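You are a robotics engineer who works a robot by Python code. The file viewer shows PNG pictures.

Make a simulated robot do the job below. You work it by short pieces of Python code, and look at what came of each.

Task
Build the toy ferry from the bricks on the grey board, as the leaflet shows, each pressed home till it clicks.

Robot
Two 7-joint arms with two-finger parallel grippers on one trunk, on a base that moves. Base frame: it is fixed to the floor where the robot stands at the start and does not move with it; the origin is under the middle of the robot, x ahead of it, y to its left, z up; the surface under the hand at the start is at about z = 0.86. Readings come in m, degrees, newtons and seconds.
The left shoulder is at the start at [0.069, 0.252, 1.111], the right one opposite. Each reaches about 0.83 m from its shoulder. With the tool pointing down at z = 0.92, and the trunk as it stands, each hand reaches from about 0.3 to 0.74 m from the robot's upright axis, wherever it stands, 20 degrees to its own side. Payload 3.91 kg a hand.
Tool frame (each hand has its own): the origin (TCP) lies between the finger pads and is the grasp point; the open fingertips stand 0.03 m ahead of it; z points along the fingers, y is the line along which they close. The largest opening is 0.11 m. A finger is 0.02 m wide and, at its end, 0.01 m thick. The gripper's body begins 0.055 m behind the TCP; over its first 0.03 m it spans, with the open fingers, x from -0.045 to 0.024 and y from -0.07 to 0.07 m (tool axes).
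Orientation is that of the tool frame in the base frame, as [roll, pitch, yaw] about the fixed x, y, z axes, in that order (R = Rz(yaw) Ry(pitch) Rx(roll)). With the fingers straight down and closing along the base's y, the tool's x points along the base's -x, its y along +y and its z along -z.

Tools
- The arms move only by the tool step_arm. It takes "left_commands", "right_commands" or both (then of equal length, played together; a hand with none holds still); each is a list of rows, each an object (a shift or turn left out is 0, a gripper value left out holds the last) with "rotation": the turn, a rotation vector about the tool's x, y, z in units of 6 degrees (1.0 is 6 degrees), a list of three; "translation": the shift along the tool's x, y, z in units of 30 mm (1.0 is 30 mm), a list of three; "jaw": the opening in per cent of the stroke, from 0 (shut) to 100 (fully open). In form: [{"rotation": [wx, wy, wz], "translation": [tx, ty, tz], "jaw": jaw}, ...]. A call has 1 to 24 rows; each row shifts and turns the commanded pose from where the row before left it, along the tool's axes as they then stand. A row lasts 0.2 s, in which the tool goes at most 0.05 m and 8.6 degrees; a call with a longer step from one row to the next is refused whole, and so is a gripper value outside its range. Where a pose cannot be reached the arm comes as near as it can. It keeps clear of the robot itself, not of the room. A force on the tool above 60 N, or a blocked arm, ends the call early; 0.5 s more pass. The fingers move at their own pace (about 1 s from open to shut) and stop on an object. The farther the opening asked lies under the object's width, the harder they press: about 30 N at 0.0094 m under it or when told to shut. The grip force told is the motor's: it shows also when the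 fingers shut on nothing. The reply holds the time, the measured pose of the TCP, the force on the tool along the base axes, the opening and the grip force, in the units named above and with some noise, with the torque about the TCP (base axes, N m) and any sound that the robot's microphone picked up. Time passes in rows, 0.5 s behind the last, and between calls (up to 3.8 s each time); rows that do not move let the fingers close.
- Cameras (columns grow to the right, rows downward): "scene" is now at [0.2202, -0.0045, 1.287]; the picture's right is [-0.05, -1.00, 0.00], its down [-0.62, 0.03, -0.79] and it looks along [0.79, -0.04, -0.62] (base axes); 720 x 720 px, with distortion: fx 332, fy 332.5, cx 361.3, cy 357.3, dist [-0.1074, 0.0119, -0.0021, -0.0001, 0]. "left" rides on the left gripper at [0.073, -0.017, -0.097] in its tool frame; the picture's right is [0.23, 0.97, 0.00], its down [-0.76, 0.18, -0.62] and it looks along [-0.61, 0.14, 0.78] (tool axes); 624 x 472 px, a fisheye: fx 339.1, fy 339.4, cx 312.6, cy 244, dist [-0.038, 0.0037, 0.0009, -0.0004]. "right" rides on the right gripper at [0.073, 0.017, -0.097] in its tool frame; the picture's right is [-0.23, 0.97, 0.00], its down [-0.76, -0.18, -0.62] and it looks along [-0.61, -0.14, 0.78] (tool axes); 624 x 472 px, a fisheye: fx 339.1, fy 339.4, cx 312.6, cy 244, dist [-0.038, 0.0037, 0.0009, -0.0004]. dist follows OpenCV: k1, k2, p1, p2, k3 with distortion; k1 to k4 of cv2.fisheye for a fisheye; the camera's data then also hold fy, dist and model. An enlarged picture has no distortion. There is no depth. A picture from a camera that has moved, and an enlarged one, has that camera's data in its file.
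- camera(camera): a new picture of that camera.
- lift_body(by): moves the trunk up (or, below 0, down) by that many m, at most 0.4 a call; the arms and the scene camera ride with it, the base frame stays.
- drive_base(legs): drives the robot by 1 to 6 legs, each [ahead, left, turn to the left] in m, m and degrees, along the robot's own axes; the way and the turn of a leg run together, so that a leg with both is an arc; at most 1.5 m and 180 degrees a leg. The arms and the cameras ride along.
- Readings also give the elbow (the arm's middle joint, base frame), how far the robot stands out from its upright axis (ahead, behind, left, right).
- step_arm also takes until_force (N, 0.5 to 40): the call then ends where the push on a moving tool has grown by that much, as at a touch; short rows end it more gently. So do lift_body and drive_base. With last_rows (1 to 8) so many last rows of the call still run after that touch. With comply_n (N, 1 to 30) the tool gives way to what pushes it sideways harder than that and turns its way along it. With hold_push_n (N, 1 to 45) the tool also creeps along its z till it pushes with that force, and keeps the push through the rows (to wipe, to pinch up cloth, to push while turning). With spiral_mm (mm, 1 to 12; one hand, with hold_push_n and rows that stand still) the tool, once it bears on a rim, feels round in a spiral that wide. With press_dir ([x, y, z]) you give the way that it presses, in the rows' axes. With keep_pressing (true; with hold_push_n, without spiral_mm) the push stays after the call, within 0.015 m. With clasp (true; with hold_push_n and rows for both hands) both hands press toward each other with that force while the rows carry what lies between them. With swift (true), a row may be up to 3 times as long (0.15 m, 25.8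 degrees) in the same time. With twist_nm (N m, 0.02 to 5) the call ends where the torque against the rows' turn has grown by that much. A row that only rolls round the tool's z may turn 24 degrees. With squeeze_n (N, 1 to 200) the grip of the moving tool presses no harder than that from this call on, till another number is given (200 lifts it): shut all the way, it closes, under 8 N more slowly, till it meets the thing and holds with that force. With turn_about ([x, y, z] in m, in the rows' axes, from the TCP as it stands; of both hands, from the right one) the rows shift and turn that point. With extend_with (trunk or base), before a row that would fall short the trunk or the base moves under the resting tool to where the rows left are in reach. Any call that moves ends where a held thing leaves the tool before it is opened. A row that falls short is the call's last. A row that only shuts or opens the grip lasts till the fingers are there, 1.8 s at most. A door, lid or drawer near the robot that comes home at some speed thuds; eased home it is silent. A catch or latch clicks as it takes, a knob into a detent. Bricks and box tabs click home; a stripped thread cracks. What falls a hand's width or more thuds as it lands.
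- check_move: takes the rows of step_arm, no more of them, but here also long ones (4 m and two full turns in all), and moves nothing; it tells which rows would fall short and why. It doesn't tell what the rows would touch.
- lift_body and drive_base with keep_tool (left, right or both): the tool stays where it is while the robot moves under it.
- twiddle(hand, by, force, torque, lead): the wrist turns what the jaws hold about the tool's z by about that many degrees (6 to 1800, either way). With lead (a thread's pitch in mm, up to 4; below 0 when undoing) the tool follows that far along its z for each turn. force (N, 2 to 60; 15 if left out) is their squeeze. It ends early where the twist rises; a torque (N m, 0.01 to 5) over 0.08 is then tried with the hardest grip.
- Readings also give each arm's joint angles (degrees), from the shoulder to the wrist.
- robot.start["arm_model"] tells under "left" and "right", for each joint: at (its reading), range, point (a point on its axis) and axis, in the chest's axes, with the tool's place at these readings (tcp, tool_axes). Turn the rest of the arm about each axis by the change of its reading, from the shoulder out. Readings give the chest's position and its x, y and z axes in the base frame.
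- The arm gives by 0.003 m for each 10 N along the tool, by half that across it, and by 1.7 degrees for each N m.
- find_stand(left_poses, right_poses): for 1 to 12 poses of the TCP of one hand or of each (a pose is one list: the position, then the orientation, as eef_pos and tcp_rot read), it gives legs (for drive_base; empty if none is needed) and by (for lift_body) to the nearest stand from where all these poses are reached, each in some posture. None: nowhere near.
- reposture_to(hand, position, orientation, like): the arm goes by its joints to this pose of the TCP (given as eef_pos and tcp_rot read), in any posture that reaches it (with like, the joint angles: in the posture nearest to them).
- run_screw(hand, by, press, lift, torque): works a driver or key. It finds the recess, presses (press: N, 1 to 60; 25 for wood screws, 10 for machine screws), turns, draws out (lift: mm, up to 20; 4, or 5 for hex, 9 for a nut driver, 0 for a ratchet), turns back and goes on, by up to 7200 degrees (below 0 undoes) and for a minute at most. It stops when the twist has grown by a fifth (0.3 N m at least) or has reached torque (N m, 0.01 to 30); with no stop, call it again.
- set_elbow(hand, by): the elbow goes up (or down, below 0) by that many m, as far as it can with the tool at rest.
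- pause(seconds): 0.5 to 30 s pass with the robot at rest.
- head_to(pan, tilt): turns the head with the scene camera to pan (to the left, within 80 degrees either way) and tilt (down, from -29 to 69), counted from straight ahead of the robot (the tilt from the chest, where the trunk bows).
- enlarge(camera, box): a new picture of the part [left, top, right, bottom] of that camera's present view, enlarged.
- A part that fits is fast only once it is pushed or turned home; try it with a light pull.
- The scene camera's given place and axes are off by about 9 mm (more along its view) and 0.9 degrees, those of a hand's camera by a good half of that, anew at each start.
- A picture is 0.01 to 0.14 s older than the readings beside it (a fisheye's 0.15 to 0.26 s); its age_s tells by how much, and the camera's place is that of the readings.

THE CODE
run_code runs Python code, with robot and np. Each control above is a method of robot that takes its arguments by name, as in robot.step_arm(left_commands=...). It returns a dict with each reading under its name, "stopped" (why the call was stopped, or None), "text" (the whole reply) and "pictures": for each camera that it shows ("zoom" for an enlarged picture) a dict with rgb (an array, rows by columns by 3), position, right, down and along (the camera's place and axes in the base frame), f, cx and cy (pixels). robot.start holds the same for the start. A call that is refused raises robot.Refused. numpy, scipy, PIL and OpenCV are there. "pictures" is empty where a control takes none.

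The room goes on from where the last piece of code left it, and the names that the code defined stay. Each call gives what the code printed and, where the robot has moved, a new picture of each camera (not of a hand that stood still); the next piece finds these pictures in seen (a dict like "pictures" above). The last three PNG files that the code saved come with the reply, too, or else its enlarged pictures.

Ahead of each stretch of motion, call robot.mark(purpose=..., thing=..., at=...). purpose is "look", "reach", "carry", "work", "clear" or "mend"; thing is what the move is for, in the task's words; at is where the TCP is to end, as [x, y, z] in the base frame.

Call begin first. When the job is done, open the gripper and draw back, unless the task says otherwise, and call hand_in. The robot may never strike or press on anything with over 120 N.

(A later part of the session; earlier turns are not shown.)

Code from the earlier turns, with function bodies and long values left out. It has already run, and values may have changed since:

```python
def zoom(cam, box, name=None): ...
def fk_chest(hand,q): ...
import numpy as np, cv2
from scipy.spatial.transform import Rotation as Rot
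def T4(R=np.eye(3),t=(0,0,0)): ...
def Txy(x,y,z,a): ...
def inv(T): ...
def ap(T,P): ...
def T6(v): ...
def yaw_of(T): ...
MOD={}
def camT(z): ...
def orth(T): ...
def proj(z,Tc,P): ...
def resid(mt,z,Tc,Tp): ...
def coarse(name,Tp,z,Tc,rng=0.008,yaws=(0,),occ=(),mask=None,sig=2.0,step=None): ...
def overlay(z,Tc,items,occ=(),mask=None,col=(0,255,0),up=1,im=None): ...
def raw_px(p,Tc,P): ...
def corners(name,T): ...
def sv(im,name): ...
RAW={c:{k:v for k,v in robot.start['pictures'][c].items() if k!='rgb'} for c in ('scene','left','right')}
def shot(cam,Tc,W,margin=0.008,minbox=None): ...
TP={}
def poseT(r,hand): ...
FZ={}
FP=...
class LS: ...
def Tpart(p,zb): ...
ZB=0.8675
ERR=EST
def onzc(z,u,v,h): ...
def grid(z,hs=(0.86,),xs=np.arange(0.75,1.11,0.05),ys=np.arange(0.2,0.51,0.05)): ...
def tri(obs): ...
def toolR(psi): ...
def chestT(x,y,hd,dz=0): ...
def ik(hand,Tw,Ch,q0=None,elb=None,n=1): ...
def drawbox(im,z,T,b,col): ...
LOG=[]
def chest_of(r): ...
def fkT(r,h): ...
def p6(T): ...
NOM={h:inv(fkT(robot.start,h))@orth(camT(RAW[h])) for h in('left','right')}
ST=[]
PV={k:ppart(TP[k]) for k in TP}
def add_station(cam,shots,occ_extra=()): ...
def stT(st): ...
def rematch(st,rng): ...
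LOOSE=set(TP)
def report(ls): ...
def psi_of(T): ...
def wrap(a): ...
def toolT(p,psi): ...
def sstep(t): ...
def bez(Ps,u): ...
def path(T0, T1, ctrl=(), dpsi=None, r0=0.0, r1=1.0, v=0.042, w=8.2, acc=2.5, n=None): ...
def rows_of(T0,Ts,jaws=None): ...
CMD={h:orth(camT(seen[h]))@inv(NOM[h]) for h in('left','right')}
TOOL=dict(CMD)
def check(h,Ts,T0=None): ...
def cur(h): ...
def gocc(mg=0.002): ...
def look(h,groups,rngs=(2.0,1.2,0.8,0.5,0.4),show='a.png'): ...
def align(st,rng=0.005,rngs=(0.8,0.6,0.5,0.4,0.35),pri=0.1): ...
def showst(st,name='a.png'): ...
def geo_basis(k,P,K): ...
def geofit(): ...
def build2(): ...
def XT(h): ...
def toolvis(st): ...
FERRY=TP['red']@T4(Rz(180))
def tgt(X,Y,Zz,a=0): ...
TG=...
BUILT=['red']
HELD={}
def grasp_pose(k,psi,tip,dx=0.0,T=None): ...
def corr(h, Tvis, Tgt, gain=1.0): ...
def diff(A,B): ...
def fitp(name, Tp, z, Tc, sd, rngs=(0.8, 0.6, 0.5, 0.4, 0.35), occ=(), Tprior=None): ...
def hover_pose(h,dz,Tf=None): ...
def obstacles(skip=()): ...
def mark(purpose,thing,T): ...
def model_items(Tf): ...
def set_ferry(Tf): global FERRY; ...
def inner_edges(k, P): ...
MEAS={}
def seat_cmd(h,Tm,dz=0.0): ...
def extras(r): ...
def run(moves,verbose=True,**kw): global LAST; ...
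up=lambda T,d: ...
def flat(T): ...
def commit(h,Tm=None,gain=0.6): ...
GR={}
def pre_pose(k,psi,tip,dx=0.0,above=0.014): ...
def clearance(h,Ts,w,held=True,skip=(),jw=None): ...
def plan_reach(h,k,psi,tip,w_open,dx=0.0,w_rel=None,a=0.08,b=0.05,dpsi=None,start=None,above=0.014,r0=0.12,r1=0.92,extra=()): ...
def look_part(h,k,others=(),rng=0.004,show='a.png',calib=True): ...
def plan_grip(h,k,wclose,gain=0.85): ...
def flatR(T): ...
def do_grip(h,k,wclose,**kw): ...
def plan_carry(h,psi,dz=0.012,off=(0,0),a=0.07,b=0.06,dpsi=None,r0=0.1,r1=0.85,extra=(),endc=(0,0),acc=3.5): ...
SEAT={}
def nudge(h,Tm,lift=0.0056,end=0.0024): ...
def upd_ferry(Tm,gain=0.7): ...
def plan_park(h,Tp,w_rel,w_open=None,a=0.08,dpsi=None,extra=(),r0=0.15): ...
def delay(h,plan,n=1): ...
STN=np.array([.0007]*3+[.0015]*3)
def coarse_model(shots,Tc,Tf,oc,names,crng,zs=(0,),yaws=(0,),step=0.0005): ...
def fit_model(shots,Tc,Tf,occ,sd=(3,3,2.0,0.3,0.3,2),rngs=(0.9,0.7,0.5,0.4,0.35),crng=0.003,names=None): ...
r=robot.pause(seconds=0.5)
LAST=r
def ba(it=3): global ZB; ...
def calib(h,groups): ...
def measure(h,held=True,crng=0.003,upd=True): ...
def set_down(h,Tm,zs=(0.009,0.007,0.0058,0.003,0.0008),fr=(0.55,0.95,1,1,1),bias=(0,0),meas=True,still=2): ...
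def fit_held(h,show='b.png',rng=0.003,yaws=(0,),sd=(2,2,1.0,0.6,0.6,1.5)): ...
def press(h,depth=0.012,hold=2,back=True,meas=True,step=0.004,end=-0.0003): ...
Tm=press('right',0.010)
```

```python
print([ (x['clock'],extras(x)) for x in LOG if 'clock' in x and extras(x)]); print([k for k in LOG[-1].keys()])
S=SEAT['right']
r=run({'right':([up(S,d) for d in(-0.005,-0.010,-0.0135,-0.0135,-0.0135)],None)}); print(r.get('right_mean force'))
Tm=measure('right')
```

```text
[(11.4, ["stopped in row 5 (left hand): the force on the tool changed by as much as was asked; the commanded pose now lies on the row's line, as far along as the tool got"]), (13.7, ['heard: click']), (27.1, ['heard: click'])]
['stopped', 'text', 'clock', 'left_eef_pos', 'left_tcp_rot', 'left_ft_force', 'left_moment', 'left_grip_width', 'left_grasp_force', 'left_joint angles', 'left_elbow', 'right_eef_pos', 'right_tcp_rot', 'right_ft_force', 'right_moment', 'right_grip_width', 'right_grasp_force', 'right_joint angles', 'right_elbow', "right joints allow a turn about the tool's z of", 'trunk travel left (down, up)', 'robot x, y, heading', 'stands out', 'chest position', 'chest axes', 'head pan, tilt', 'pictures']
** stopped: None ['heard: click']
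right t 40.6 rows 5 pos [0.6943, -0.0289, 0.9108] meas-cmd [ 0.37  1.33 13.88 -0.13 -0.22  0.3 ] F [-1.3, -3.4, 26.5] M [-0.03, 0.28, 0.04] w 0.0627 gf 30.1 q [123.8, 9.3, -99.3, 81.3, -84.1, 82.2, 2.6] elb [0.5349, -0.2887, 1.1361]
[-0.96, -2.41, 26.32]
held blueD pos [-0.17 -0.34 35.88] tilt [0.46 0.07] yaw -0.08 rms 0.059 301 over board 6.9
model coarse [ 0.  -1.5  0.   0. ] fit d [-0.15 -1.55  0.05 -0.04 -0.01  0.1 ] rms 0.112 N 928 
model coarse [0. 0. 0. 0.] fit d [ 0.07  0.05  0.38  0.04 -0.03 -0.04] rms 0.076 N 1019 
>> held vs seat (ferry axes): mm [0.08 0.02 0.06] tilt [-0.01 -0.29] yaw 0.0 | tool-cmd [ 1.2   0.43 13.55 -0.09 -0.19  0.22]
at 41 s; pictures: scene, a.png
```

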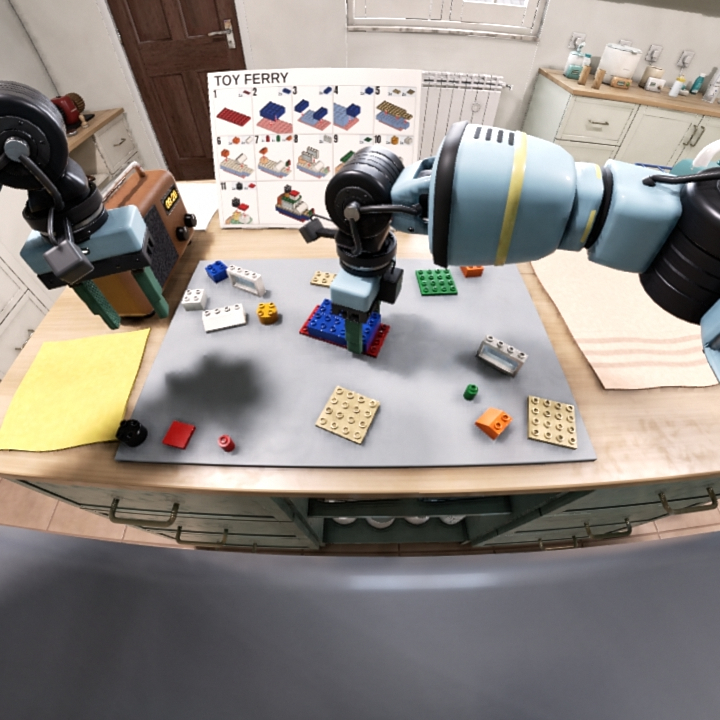

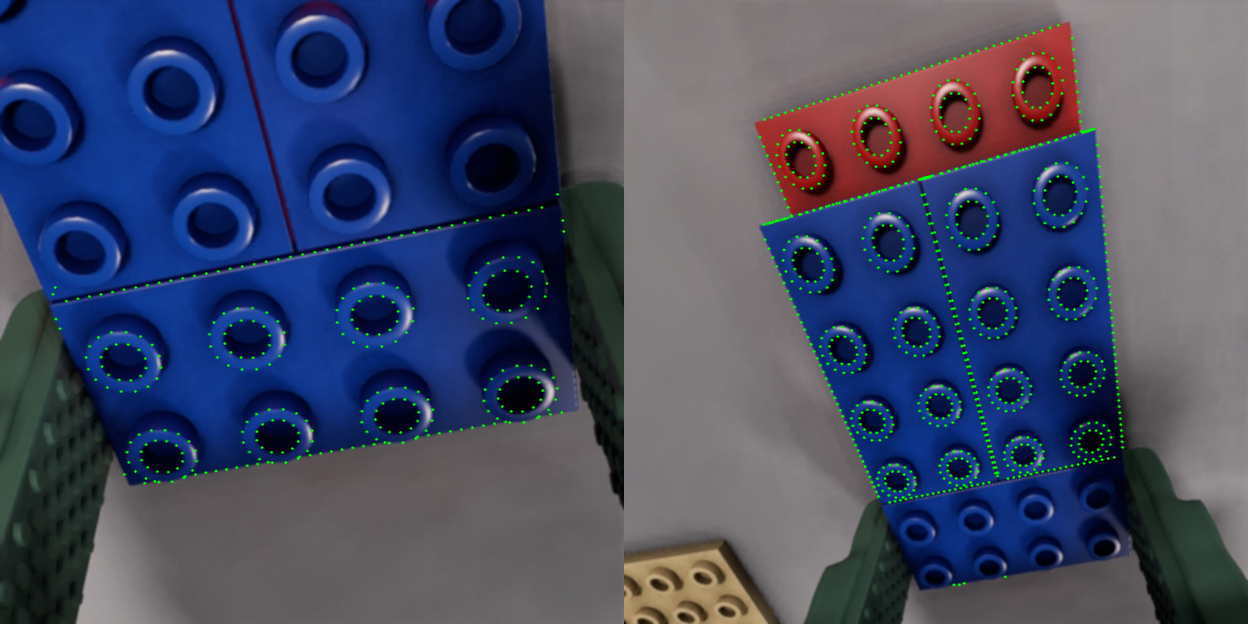

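```python
def settle(plan,n=2): return list(plan[0])+[plan[0][-1]]*n,(list(plan[1]) if plan[1] is not None else [None]*len(plan[0]))+[None]*n
def relief(h,end=-0.0003):
    S=SEAT[h]; z0=CMD[h][2,3]-S[2,3]; n=int(np.ceil((end-z0)/0.0055)); return [up(S,d) for d in np.linspace(z0,end,n+1)[1:]] if n>0 else []
commit('right')
rel=relief('right')
Ts,jw=plan_reach('right','blueC',yaw_of(TP['blueC'])+90-360,0.0075,0.084,dx=-0.004,w_rel=0.076,start=rel[-1],a=0.055,b=0.03)
mark('reach','last blue 2x4 brick (step 3)',grasp_pose('blueC',*GR['blueC']))
r=run({'right':settle((rel[:-1]+Ts,[None]*(len(rel)-1)+jw))})
look_part('right','blueC',[['tan23']])
```

```text
rows 9 clear 4:blueD 4:blueD 4:blueD 4:blueD 13:blueD 26:blueD 26:blueA 21:blueC 17:blueC
every row is in reach
right t 43.8 rows 13 pos [0.8114, -0.0664, 0.9353] meas-cmd [-0.94 -1.15  0.12  0.23 -0.22  0.02] F [1.0, -0.2, -0.4] M [0.03, 0.01, -0.03] w 0.0838 gf 0.1 q [122.3, -4.0, -96.7, 37.5, -82.3, 88.2, -32.2] elb [0.5394, -0.2092, 1.1278]
part blueC seen-map [ 0.9   0.19 -1.14 -0.09 -0.   -0.15] rms 0.067 401 | tool-cmd [ 1.39 -1.83 -0.75  0.26 -0.25 -0.07]
coarse [-0.9  1.1 -0.   0.   0.5 -1.4] [('blueC', 0.1), ('tan23', 0.1)]
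free station offset [-0.52  1.67 -0.45  2.43  0.14 -2.84] [('blueC', 0.06), ('tan23', 0.06)]
at 44 s; pictures: scene, right, a.png
```

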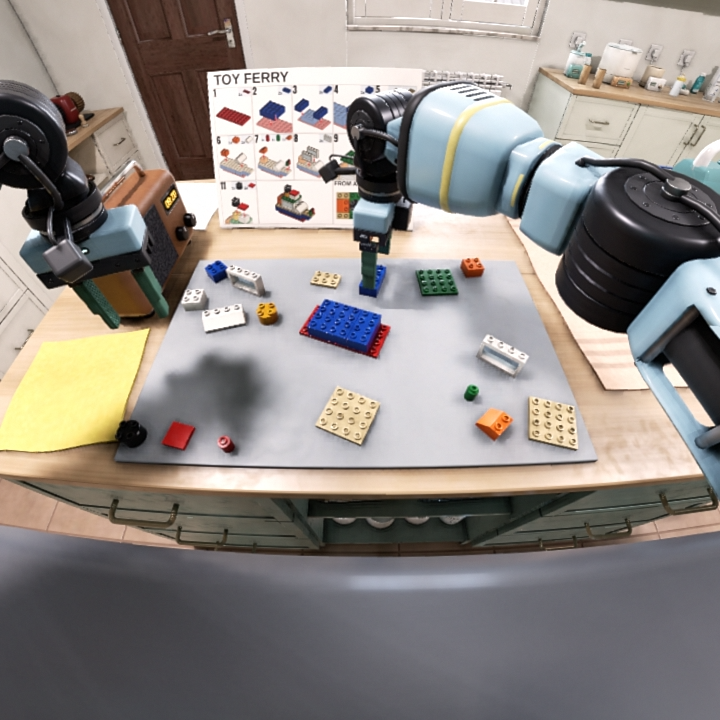

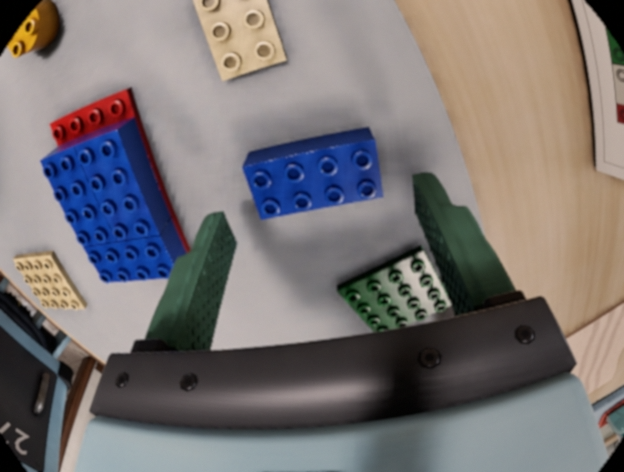

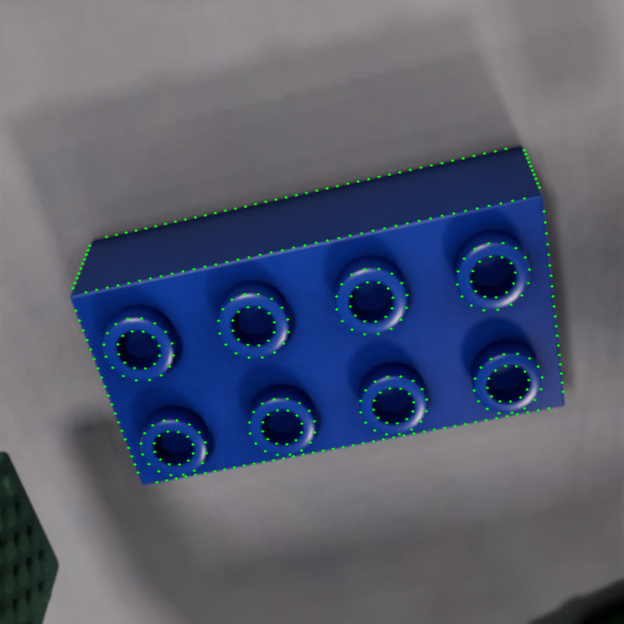

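```python
r=do_grip('right','blueC',0.05)
Ts=plan_carry('right',-119.5,off=(-0.005,0),a=0.05,b=0.05,endc=(-0.010,0),dz=0.011)
```

```text
grip clear 14:blueC 8:blueC 8:blueC 8:blueC
right t 45.7 rows 5 pos [0.8124, -0.065, 0.9041] meas-cmd [ 0.56 -1.78 -0.69  0.23 -0.22  0.2 ] F [-0.5, -0.7, -0.3] M [0.01, -0.03, 0.02] w 0.0628 gf 29.8 q [119.5, -4.5, -97.6, 37.2, -83.4, 85.7, -32.0] elb [0.541, -0.2078, 1.1128]
held blueC pos [ 2.43 -0.24 35.99] tilt [ 0.55 -0.17] yaw -0.06 rms 0.066 361 over board -1.3
rows 8 clear 37:blueA 37:blueA 25:blueA 17:blueA 19:blueA 10:blueA 6:blueB 4:blueA
every row is in reach
at 46 s; pictures: scene, right, b.png
```

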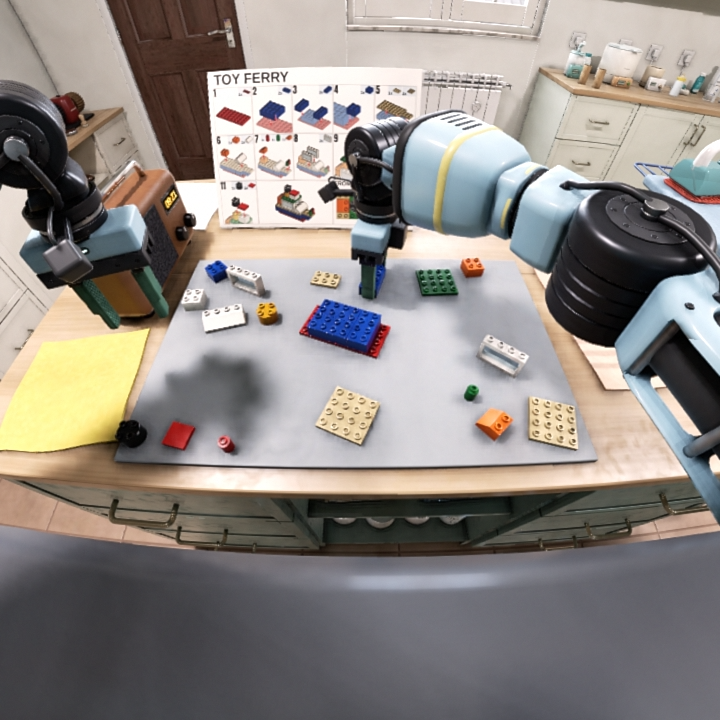

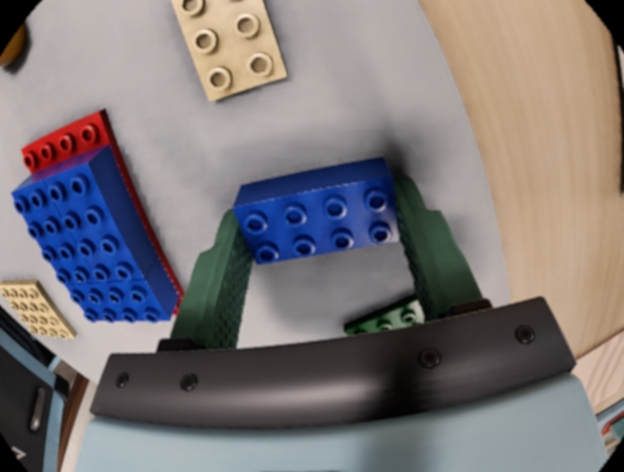

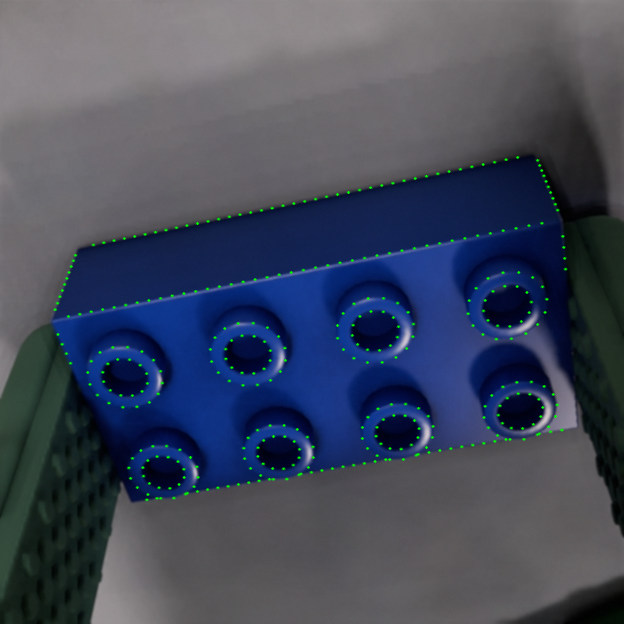

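```python
mark('carry','last blue 2x4 brick (step 3)',hover_pose('right',0))
r=run({'right':settle((Ts,None),3)})
Tm=measure('right')
```

```text
right t 48.0 rows 11 pos [0.7433, 0.0555, 0.9207] meas-cmd [-0.83  0.02 -0.35 -0.04 -0.17  0.17] F [-0.1, -0.3, -0.3] M [-0.01, 0.0, 0.04] w 0.0628 gf 29.9 q [122.5, -10.5, -98.2, 51.0, -81.4, 84.9, -7.7] elb [0.5357, -0.1725, 1.132]
held blueC pos [ 2.26 -0.35 36.02] tilt [ 0.89 -0.05] yaw -0.04 rms 0.077 363 over board 16.9
model coarse [0. 0. 0. 0.] fit d [-0.06  0.05  0.15  0.17 -0.13  0.01] rms 0.057 N 471 
model coarse [0. 0. 0. 0.] fit d [ 0.02 -0.01  0.03  0.04 -0.07  0.06] rms 0.047 N 456 
>> held vs seat (ferry axes): mm [-5.51  2.1  10.58] tilt [0.02 0.12] yaw -0.09 | tool-cmd [ 2.06 -0.38 -0.45  0.04 -0.26 -0.01]
at 48 s; pictures: scene, right, a.png
```

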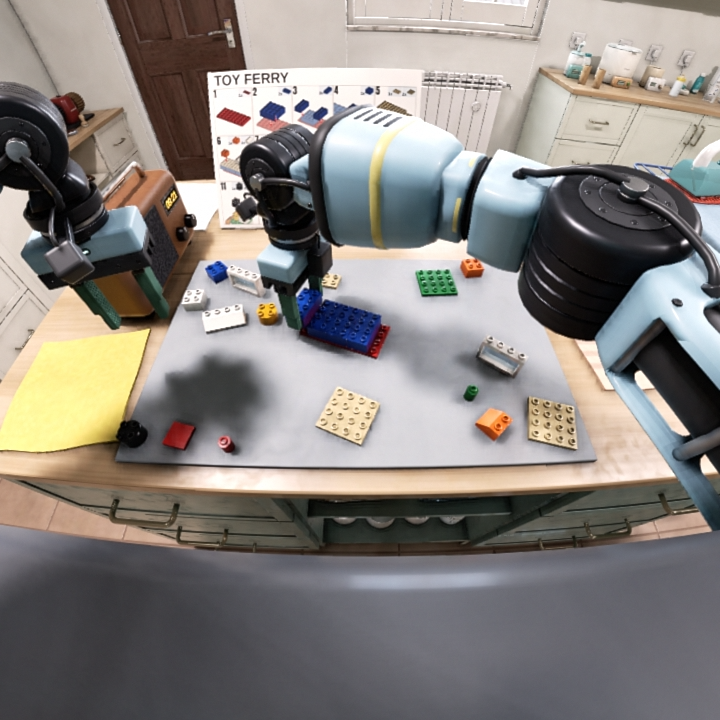

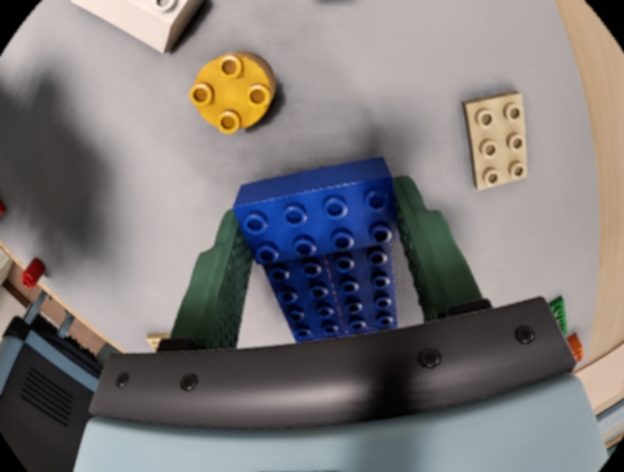

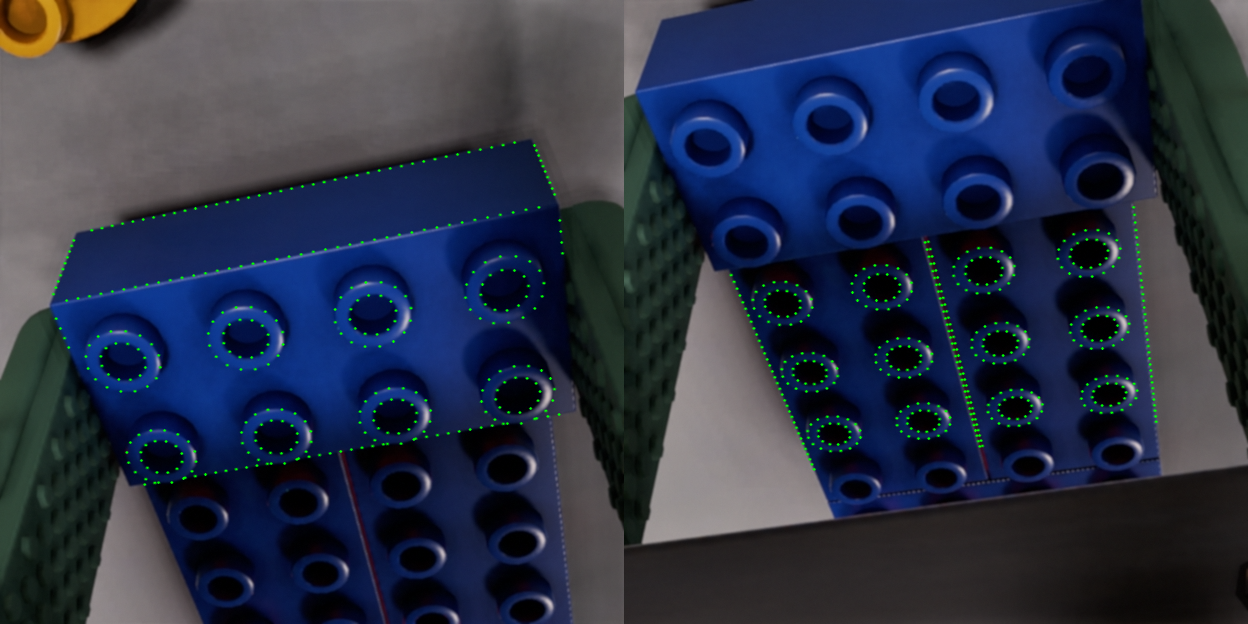

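```python
def resync(h,gain=0.5):
    # my bookkeeping of the commanded pose, pulled toward the pose measured at rest in free air
    M=poseT(LAST,h); F=fkT(LAST,h); p=0.45*TOOL[h][:3,3]+0.3*M[:3,3]+0.25*F[:3,3]
    rv=np.mean([Rot.from_matrix(T[:3,:3]@CMD[h][:3,:3].T).as_rotvec() for T in(TOOL[h],M,F)],0)
    CMD[h]=T4(Rot.from_rotvec(rv*gain*0.5).as_matrix()@CMD[h][:3,:3],CMD[h][:3,3]+gain*(p-CMD[h][:3,3]))
Tm=set_down('right',Tm,zs=(0.009,0.007,0.0058,0.003,0.0012))
```

```text
right t 49.5 rows 7 pos [0.74, 0.0512, 0.9156] meas-cmd [ 0.44 -0.5   3.92  0.04 -0.08  0.08] F [-0.1, 0.5, 4.0] M [-0.01, 0.03, -0.02] w 0.0628 gf 30.0 q [122.0, -9.0, -98.5, 53.8, -81.9, 84.0, -6.4] elb [0.5385, -0.1838, 1.1302]
held blueC pos [ 2.36 -0.26 35.89] tilt [ 0.87 -0.17] yaw -0.13 rms 0.076 363 over board 9.9
model coarse [ 1.  -0.5  0.  -0.8] fit d [ 0.78 -0.13  0.28  0.2  -0.14 -0.07] rms 0.062 N 464 
model coarse [0. 0. 0. 0.] fit d [ 0.16 -0.06 -0.04 -0.01 -0.1  -0.  ] rms 0.05 N 430 
>> held vs seat (ferry axes): mm [-0.18  0.09  3.54] tilt [ 0.12 -0.09] yaw 0.1 | tool-cmd [ 1.56 -1.11  1.76  0.11 -0.24 -0.09]
at 50 s; pictures: scene, right, a.png
```

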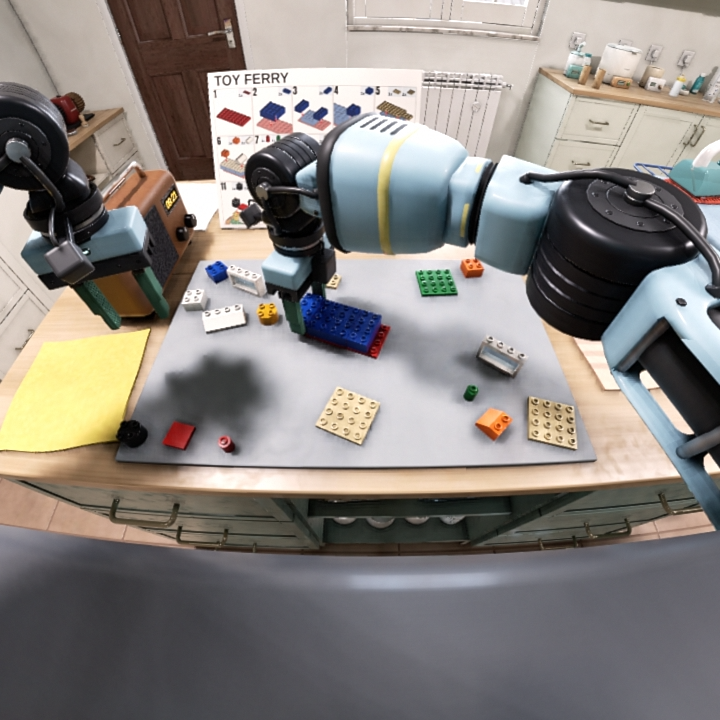

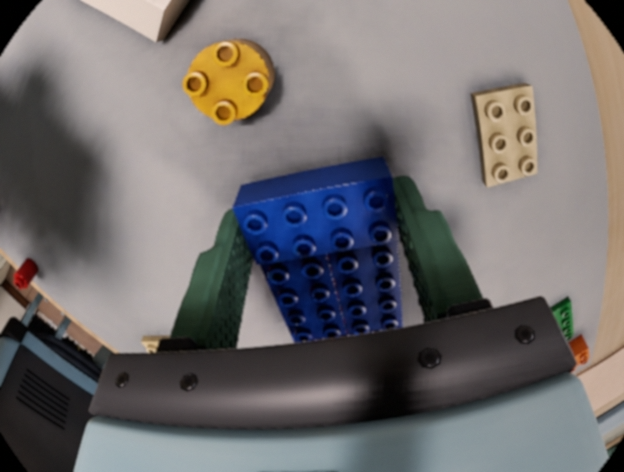

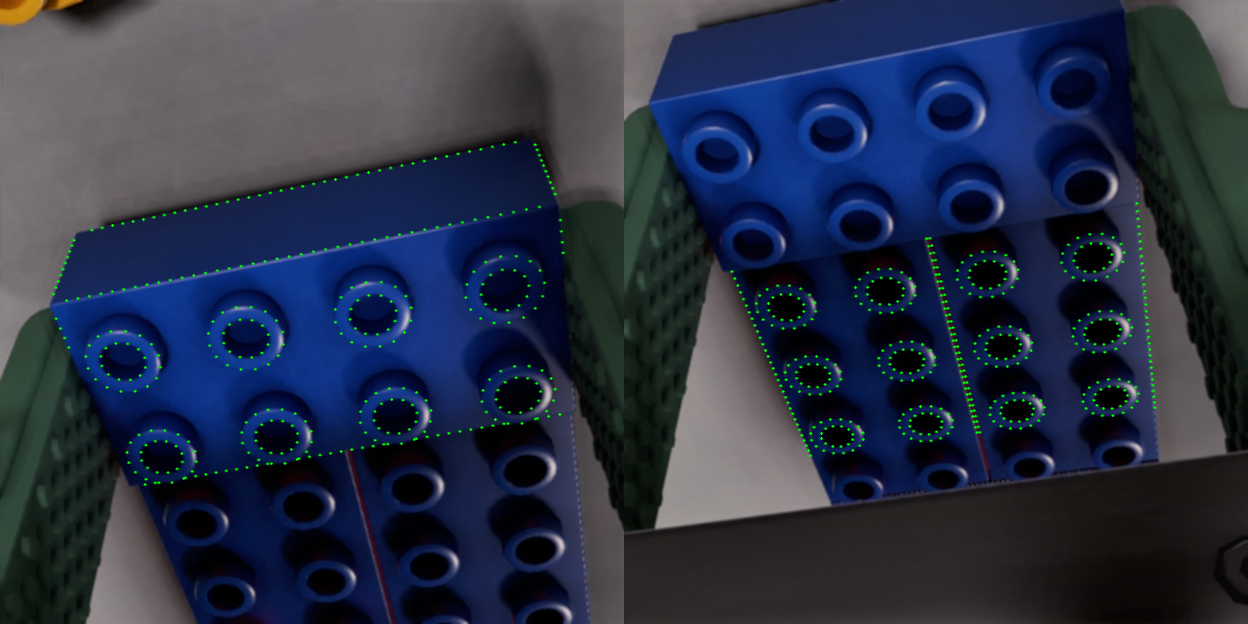

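```python
def push(h,depth,step=0.004,hold=2,meas=True):
    S=SEAT[h]; z0=CMD[h][2,3]-S[2,3]; n=max(1,int(np.ceil((z0+depth)/step))); zs=list(np.linspace(z0,-depth,n+1)[1:])+[-depth]*hold
    r=run({h:([up(S,d) for d in zs],None)}); print('mean force',r.get(h+'_mean force'))
    return measure(h) if meas else None
mark('work','last blue 2x4 brick (step 3)',SEAT['right'])
Tm=push('right',0.011)
```

```text
** stopped: None ['heard: click']
right t 50.8 rows 6 pos [0.7403, 0.0507, 0.91] meas-cmd [ 7.400e-01 -1.000e+00  1.052e+01 -1.000e-02 -1.700e-01  8.000e-02] F [1.1, -1.1, 21.5] M [-0.07, 0.13, 0.04] w 0.0628 gf 29.6 q [121.6, -9.3, -98.7, 53.3, -82.2, 83.8, -6.6] elb [0.5366, -0.181, 1.126]
mean force [0.13, -0.42, 20.55]
held blueC pos [ 2.44 -0.22 35.87] tilt [ 0.76 -0.22] yaw -0.16 rms 0.062 362 over board 7.0
model coarse [-1.  -0.5  1.5  0. ] fit d [ 0.08 -0.53  0.76  0.21 -0.17 -0.07] rms 0.063 N 445 
model coarse [0. 0. 0. 0.] fit d [ 0.19 -0.06 -0.13 -0.   -0.07  0.03] rms 0.052 N 772 
>> held vs seat (ferry axes): mm [-0.27  0.13  0.28] tilt [ 0.2  -0.16] yaw 0.11 | tool-cmd [ 1.16 -0.75 11.08  0.07 -0.26 -0.13]
at 51 s; pictures: scene, right, a.png
```

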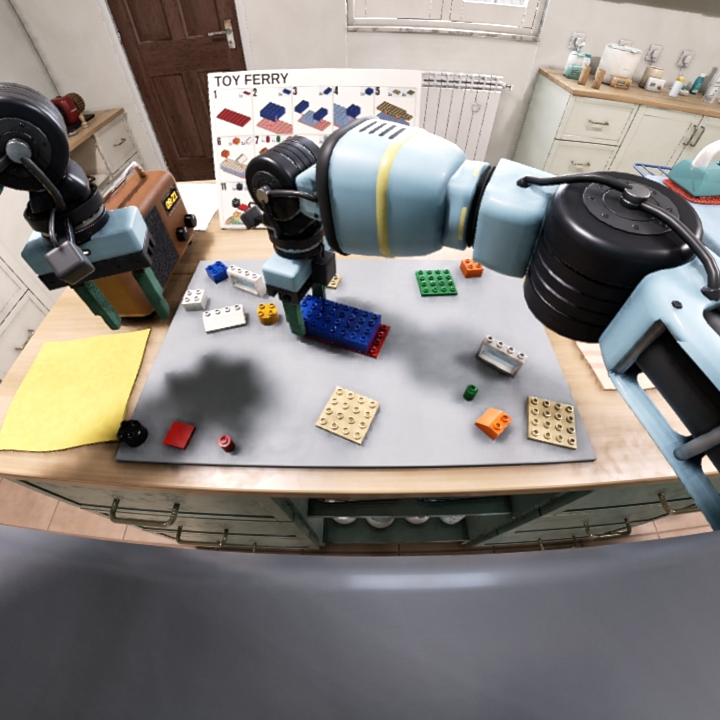

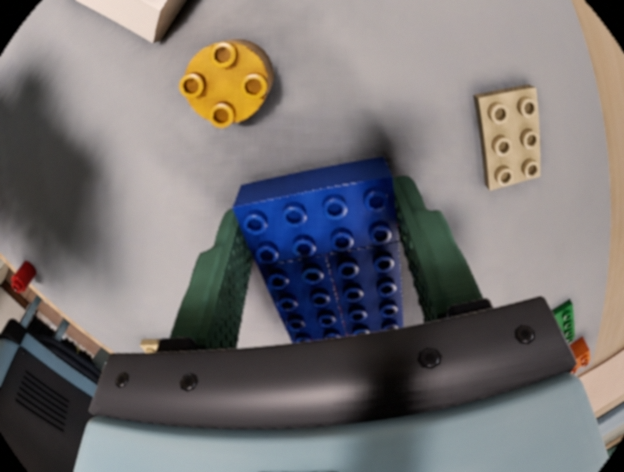

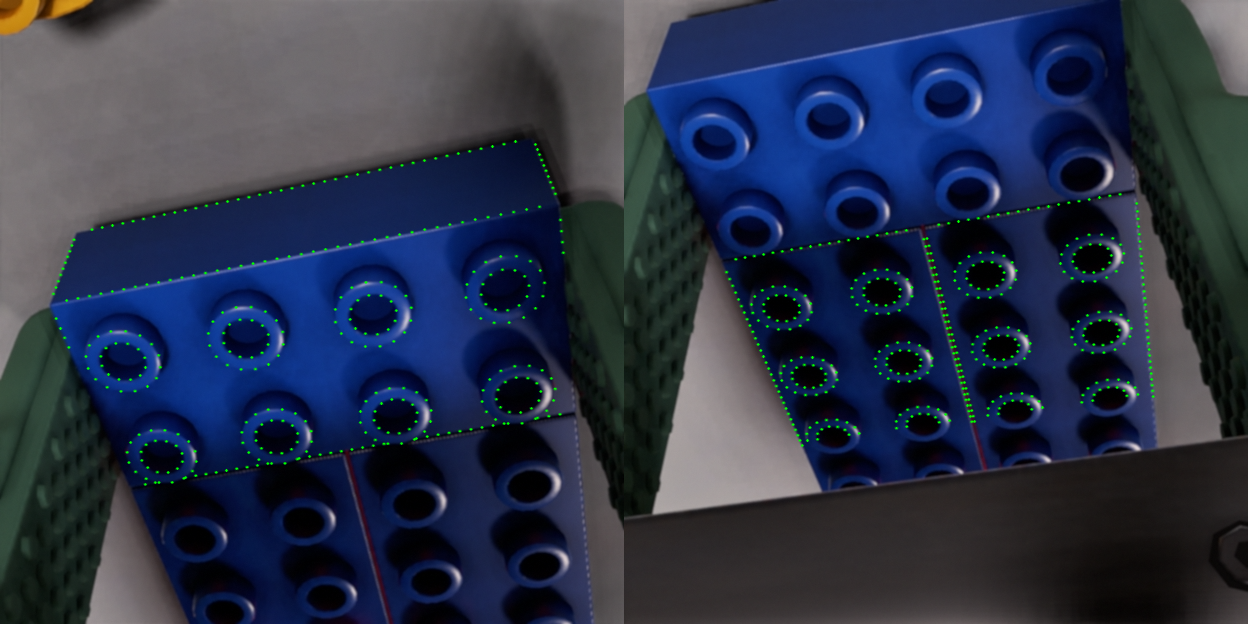

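```python
def body_pts(h,w):
    sg=1 if h=='left' else -1; P=[]
    def bx(x0,x1,y0,y1,z0,z1): P.extend([(x,y,z) for x in np.linspace(x0,x1,4) for y in np.linspace(y0,y1,6) for z in np.linspace(z0,z1,3)])
    yy=max(0.062,w/2+0.016)
    bx(-.026,.026,-yy,yy,-.10,-.055); bx(-.047,-.024,-.035,.035,-.11,-.06); bx(-.011,.011,-w/2-.018,w/2+.018,-.055,.03)
    bx(.05,.105,-.017*sg-.028,-.017*sg+.028,-.135,-.08)
    for a in np.arange(0,360,30):
        for z,r in((-.11,.043),(-.14,.045),(-.17,.06),(-.2,.06),(-.23,.05)): P.append((r*np.cos(np.radians(a)),r*np.sin(np.radians(a)),z))
    return np.array(P)
TR=Txy(0.795,0.3175,0.86,-7.5)
def radio_gap(h,Ts,w):
    out=[]
    for T in Ts:
        Q=ap(inv(TR)@T,body_pts(h,w)); g=9
        for lo,hi in(((-.012,0,0),(.27,.095,.15)),((.02,.025,.14),(.24,.055,.195)),((.16,-.025,.02),(.25,0,.07))):
            g=min(g,np.linalg.norm(np.maximum(0,np.maximum(np.array(lo)-Q,Q-np.array(hi))),axis=1).min())
        out.append(int(g*1000))
    return out
from scipy.spatial import cKDTree
def hands_gap(TL,TRr,wl,wr):
    n=max(len(TL),len(TRr)); TL=list(TL)+[TL[-1]]*(n-len(TL)); TRr=list(TRr)+[TRr[-1]]*(n-len(TRr))
    return [int(cKDTree(ap(a,body_pts('left',wl))).query(ap(b,body_pts('right',wr)))[0].min()*1000) for a,b in zip(TL,TRr)]
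def with_relief(h,plan,rel): return (list(rel[:-1])+list(plan[0]),[None]*(len(rel)-1)+list(plan[1]))
commit('right')
rel=relief('right')
pr=with_relief('right',plan_reach('right','tanB',yaw_of(TP['tanB'])-180,0.001,0.084,w_rel=0.076,start=rel[-1],a=0.11,b=0.09,above=0.02),rel)
pl=plan_reach('left','blue22',yaw_of(TP['blue22']),0.008,0.05,dx=-0.004,extra=[[0.76,0.205,1.02],[0.86,0.205,1.02]],b=0.06,r1=0.8)
pl=delay('left',pl,6)
print(radio_gap('left',pl[0],0.052)); print(hands_gap(pl[0],pr[0],0.052,0.084)); print(radio_gap('left',[grasp_pose('blue22',*GR['blue22'])],0.05))
```

```text
rows 16 clear 4:blueC 4:blueC 4:blueC 4:blueC 21:blueA 47:blueA 60:blueD 67:blueD 75:blueD 67:winR 52:winR 44:winR 33:winR 25:winR 29:tanB 22:tanB
every row is in reach
rows 9 clear 86:slopeW 84:slopeW 85:slopeW 79:winL 69:winL 57:winL 40:winL 23:blue22 17:blue22
every row is in reach
[82, 82, 82, 82, 82, 82, 79, 74, 63, 56, 58, 53, 29, 25, 25]
[86, 85, 85, 85, 85, 91, 104, 113, 124, 133, 177, 230, 284, 324, 358, 371, 372]
[25]
at 51 s; pictures: scene
```

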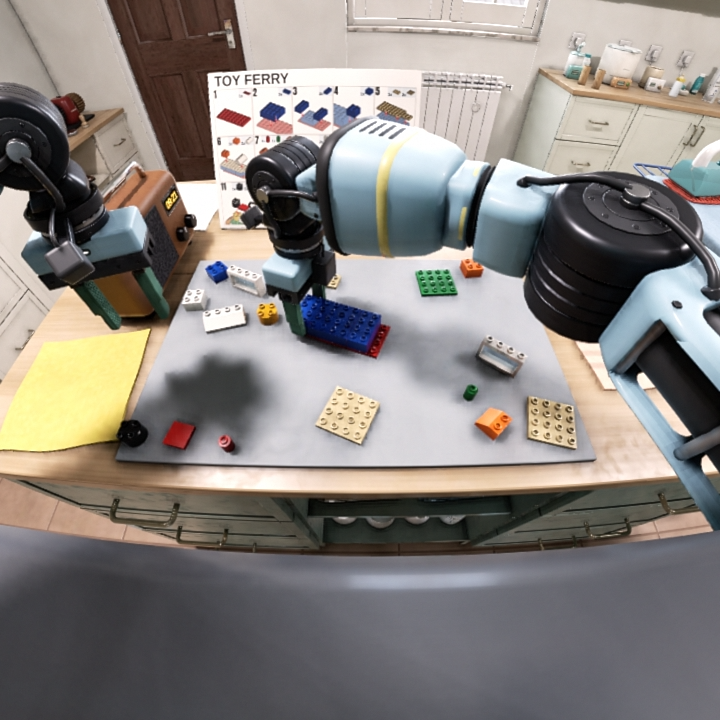

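```python
def forearm_gap(h,T,q0=None):
    Ch=chest_of(LAST); e,q=ik(h,T,Ch,q0=np.array(q0 if q0 is not None else LAST[h+'_joint angles'],float)); _,_,pts=fk_chest(h,q); pts=ap(Ch,pts)
    L=np.array([pts[4]+(pts[5]-pts[4])*u for u in np.linspace(-0.4,0.85,20)]); Q=ap(inv(TR),L); g=9
    for lo,hi in(((-.012,0,0),(.27,.095,.15)),((.02,.025,.14),(.24,.055,.195))):
        g=min(g,np.linalg.norm(np.maximum(0,np.maximum(np.array(lo)-Q,Q-np.array(hi))),axis=1).min())
    return round(e,1),q.round(0),pts[3].round(3),'axis to radio mm',int(g*1000)
print(forearm_gap('left',grasp_pose('blue22',*GR['blue22'])))
print(forearm_gap('left',grasp_pose('white22',87.3,0.008)))
print(forearm_gap('left',grasp_pose('white22',87.3,0.008),[140,40,-115,75,-70,75,-50]))
```

```text
(np.float64(0.0), array([ 119.,   25.,  -96.,   48.,  -85.,   86., -113.]), array([0.6  , 0.347, 1.115]), 'axis to radio mm', 88)
(np.float64(0.0), array([122.,  42., -98.,  78., -87.,  85., -48.]), array([0.567, 0.439, 1.123]), 'axis to radio mm', 88)
(np.float64(0.0), array([ 134.,   38., -119.,   78.,  -74.,   74.,  -50.]), array([0.568, 0.425, 1.174]), 'axis to radio mm', 94)
at 51 s; pictures: none, as the robot has not moved
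```

```python
mark('reach','blue 2x2 brick (step 4)',grasp_pose('blue22',*GR['blue22']))
r=run({'left':settle(pl,4),'right':settle(pr,2)})
look_part('right','tanB',[['slopeO','cylG']],show='b.png'); resync('right',0.7)
look_part('left','blue22',[['winL'],['white22']]); resync('left',0.7)
```

```text
left t 54.9 rows 19 pos [0.8808, 0.215, 0.9353] meas-cmd [ 1.05 -2.46  0.12 -0.12  0.16 -0.43] F [0.3, 0.1, -0.3] M [-0.03, -0.02, -0.03] w 0.0519 gf 0.0 q [121.6, 24.2, -95.4, 47.2, -85.1, 88.8, -113.2] elb [0.5997, 0.3473, 1.1296]
right t 54.9 rows 19 pos [0.5149, -0.2583, 0.9272] meas-cmd [-0.57 -0.61 -1.18 -0.01  0.22 -0.15] F [-0.2, -0.1, -0.3] M [0.02, 0.03, 0.01] w 0.0838 gf 0.1 q [126.7, 61.1, -98.8, 132.5, -88.1, 86.2, -3.3] elb [0.3512, -0.5199, 1.1362]
part tanB seen-map [-0.52  0.68 -0.2  -0.08  0.02 -0.09] rms 0.049 648 | tool-cmd [-0.21 -0.24 -0.99  0.04  0.04 -0.13]
coarse [ 0.6  0.5 -0.   0.1  0.5 -0.6] [('tanB', 0.1), ('slopeO', 0.1)]
free station offset [ 0.96  0.6  -0.04  1.53 -0.61 -1.26] [('tanB', 0.06), ('slopeO', 0.08)]
part blue22 seen-map [ 0.23  0.85  1.06 -0.02  0.04 -0.05] rms 0.073 253 | tool-cmd [ 0.46 -3.54  0.91 -0.18  0.15 -0.34]
coarse [-0.6 -1.2  1.   0.7  1.7  0. ] [('blue22', 0.3), ('winL', 0.3), ('white22', 0.1)]
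free station offset [-0.59 -1.24  0.96  0.67  1.56 -0.97] [('blue22', 0.06), ('winL', 0.11), ('white22', 0.06)]
at 55 s; pictures: scene, right, left, b.png, a.png
```

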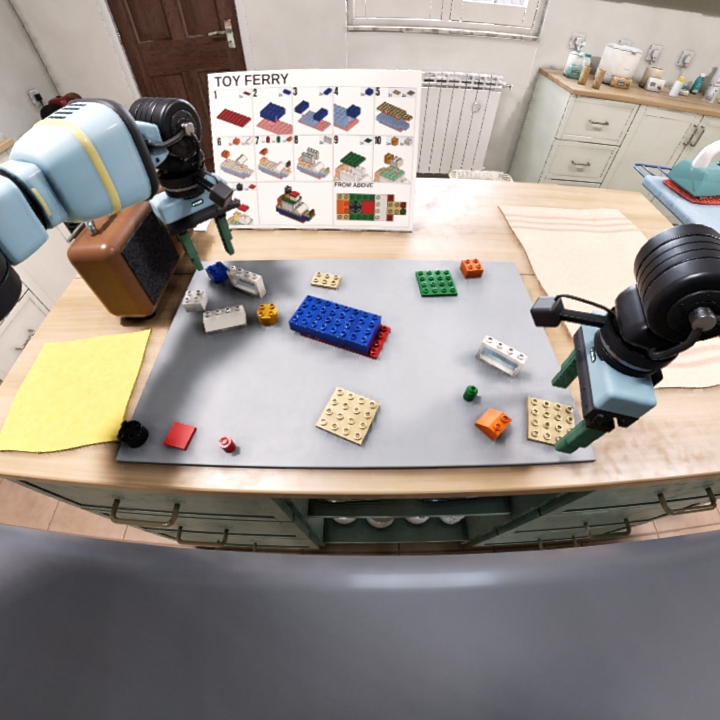

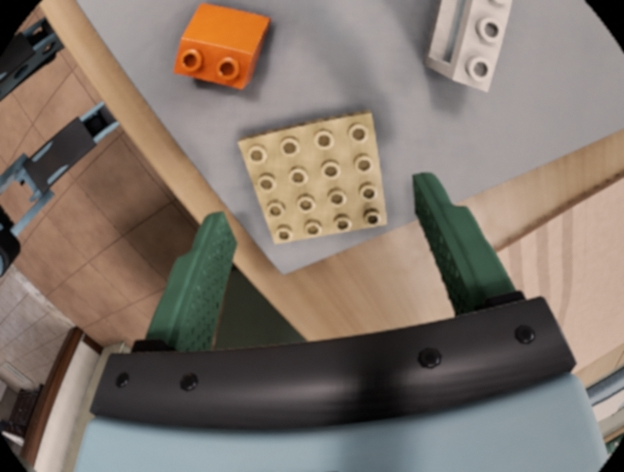

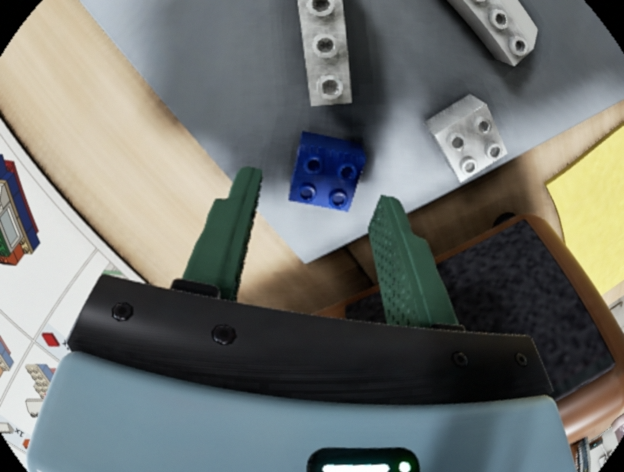

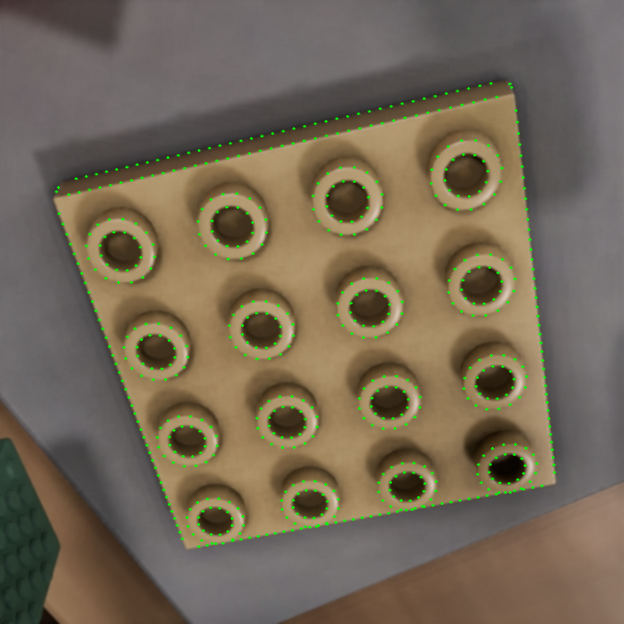

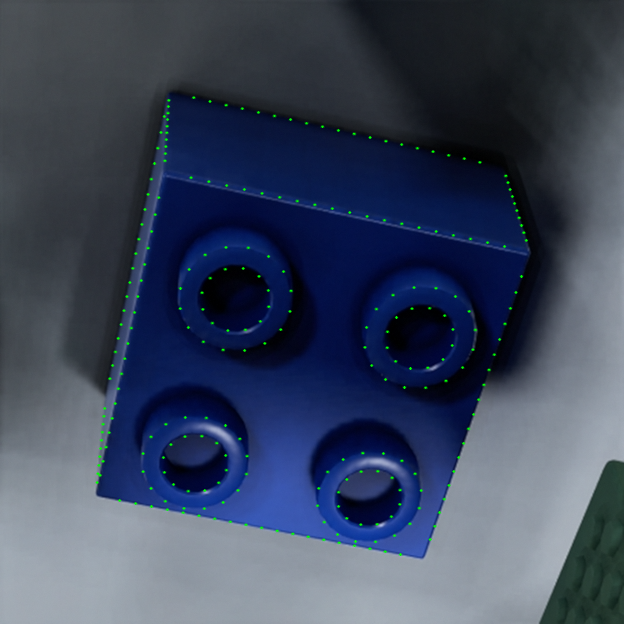

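```python
r=do_grip('left','blue22',0.018)
Ts=plan_carry('left',60.5,off=(0.005,0),a=0.13,b=0.07,endc=(0.012,0),dz=0.011,r0=0.2)
print(radio_gap('left',Ts,0.032),hands_gap(Ts,[CMD['right']],0.032,0.084))
```

```text
grip clear 13:blue22 9:blue22 8:blue22 8:blue22
left t 56.6 rows 5 pos [0.8807, 0.2214, 0.9064] meas-cmd [ 0.44  2.01  0.26 -0.   -0.   -0.07] F [0.4, -0.2, 0.7] M [0.03, -0.02, 0.02] w 0.0305 gf 30.1 q [119.0, 24.9, -95.7, 47.4, -85.9, 86.2, -113.2] elb [0.5998, 0.3471, 1.1146]
held blue22 pos [ 5.68  0.05 38.43] tilt [-0.11  0.11] yaw 0.31 rms 0.077 208 over board 1.3
rows 14 clear 23:winL 22:winL 16:winL 16:winL 35:winL 44:winL 47:winL 57:blueC 51:blueC 42:blueB 28:blueD 10:blueD 5:blueD 5:blueD
every row is in reach
[23, 24, 31, 65, 102, 138, 175, 209, 244, 280, 315, 336, 338, 337] [375, 374, 365, 334, 296, 258, 220, 182, 142, 102, 64, 43, 40, 41]
at 57 s; pictures: scene, left, b.png
```

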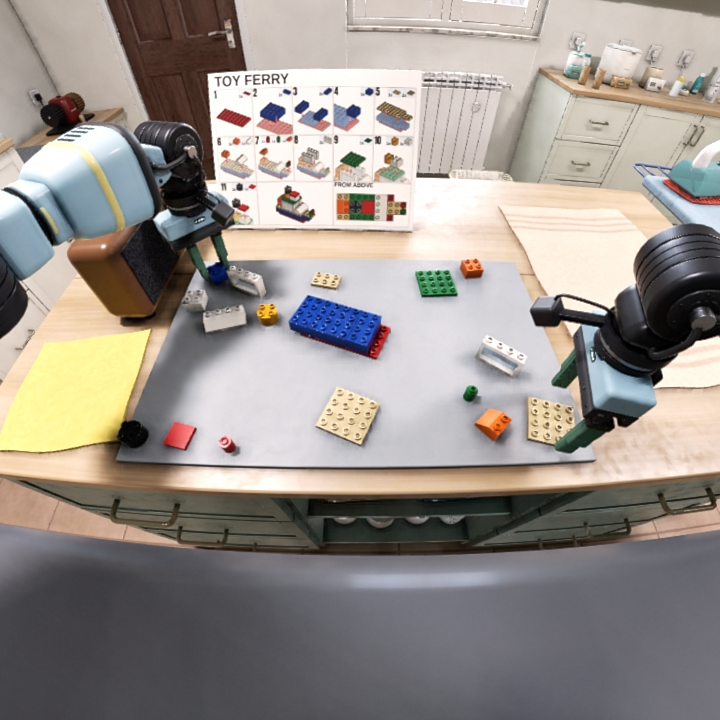

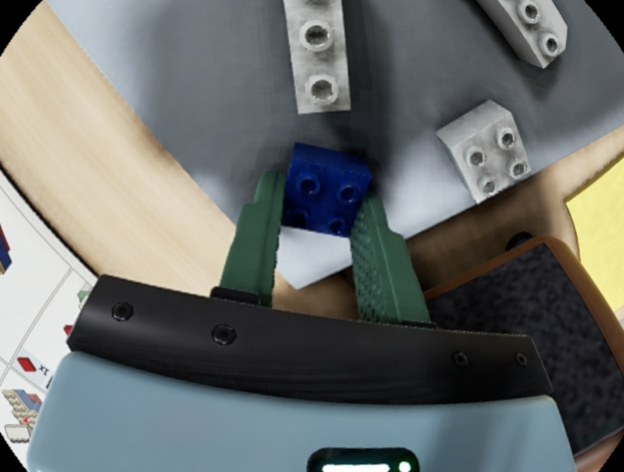

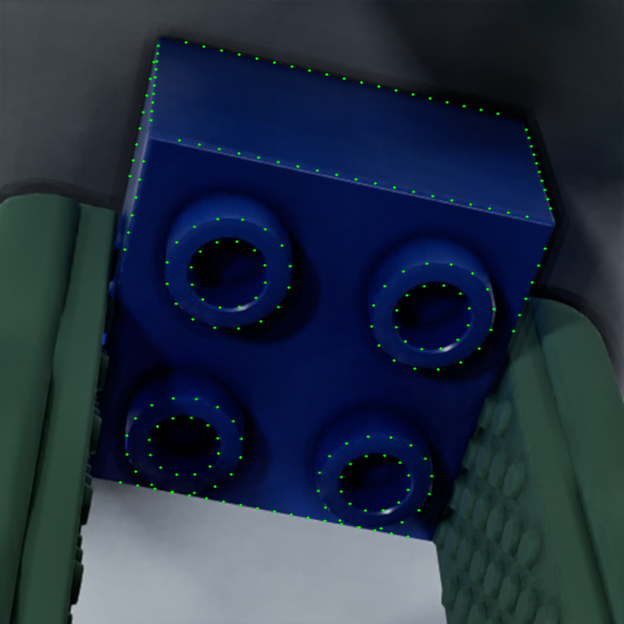

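```python
h='left'; Tc=cur(h); z=zoom(h,[320,170,420,270]); z['cam']=h
im=(np.clip((z['rgb']/255.)**0.55,0,1)*255).astype(np.uint8).copy(); Tt=TOOL[h]
for x,col in((-.010,(255,0,0)),(-.009,(255,255,0)),(.010,(255,0,0)),(.009,(255,255,0))):
    for zz in np.arange(0.0,0.0301,0.002):
        u,v=proj(z,Tc,ap(Tt,[x,0.0160,zz])); cv2.circle(im,(int(u),int(v)),1,col,-1)
im=overlay(z,Tc,[('blue22',Tt@HELD[h][1])],im=im)
sv(cv2.resize(im,None,fx=1.6,fy=1.6,interpolation=cv2.INTER_CUBIC),'a.png')
```

```text
at 57 s; pictures: a.png
```

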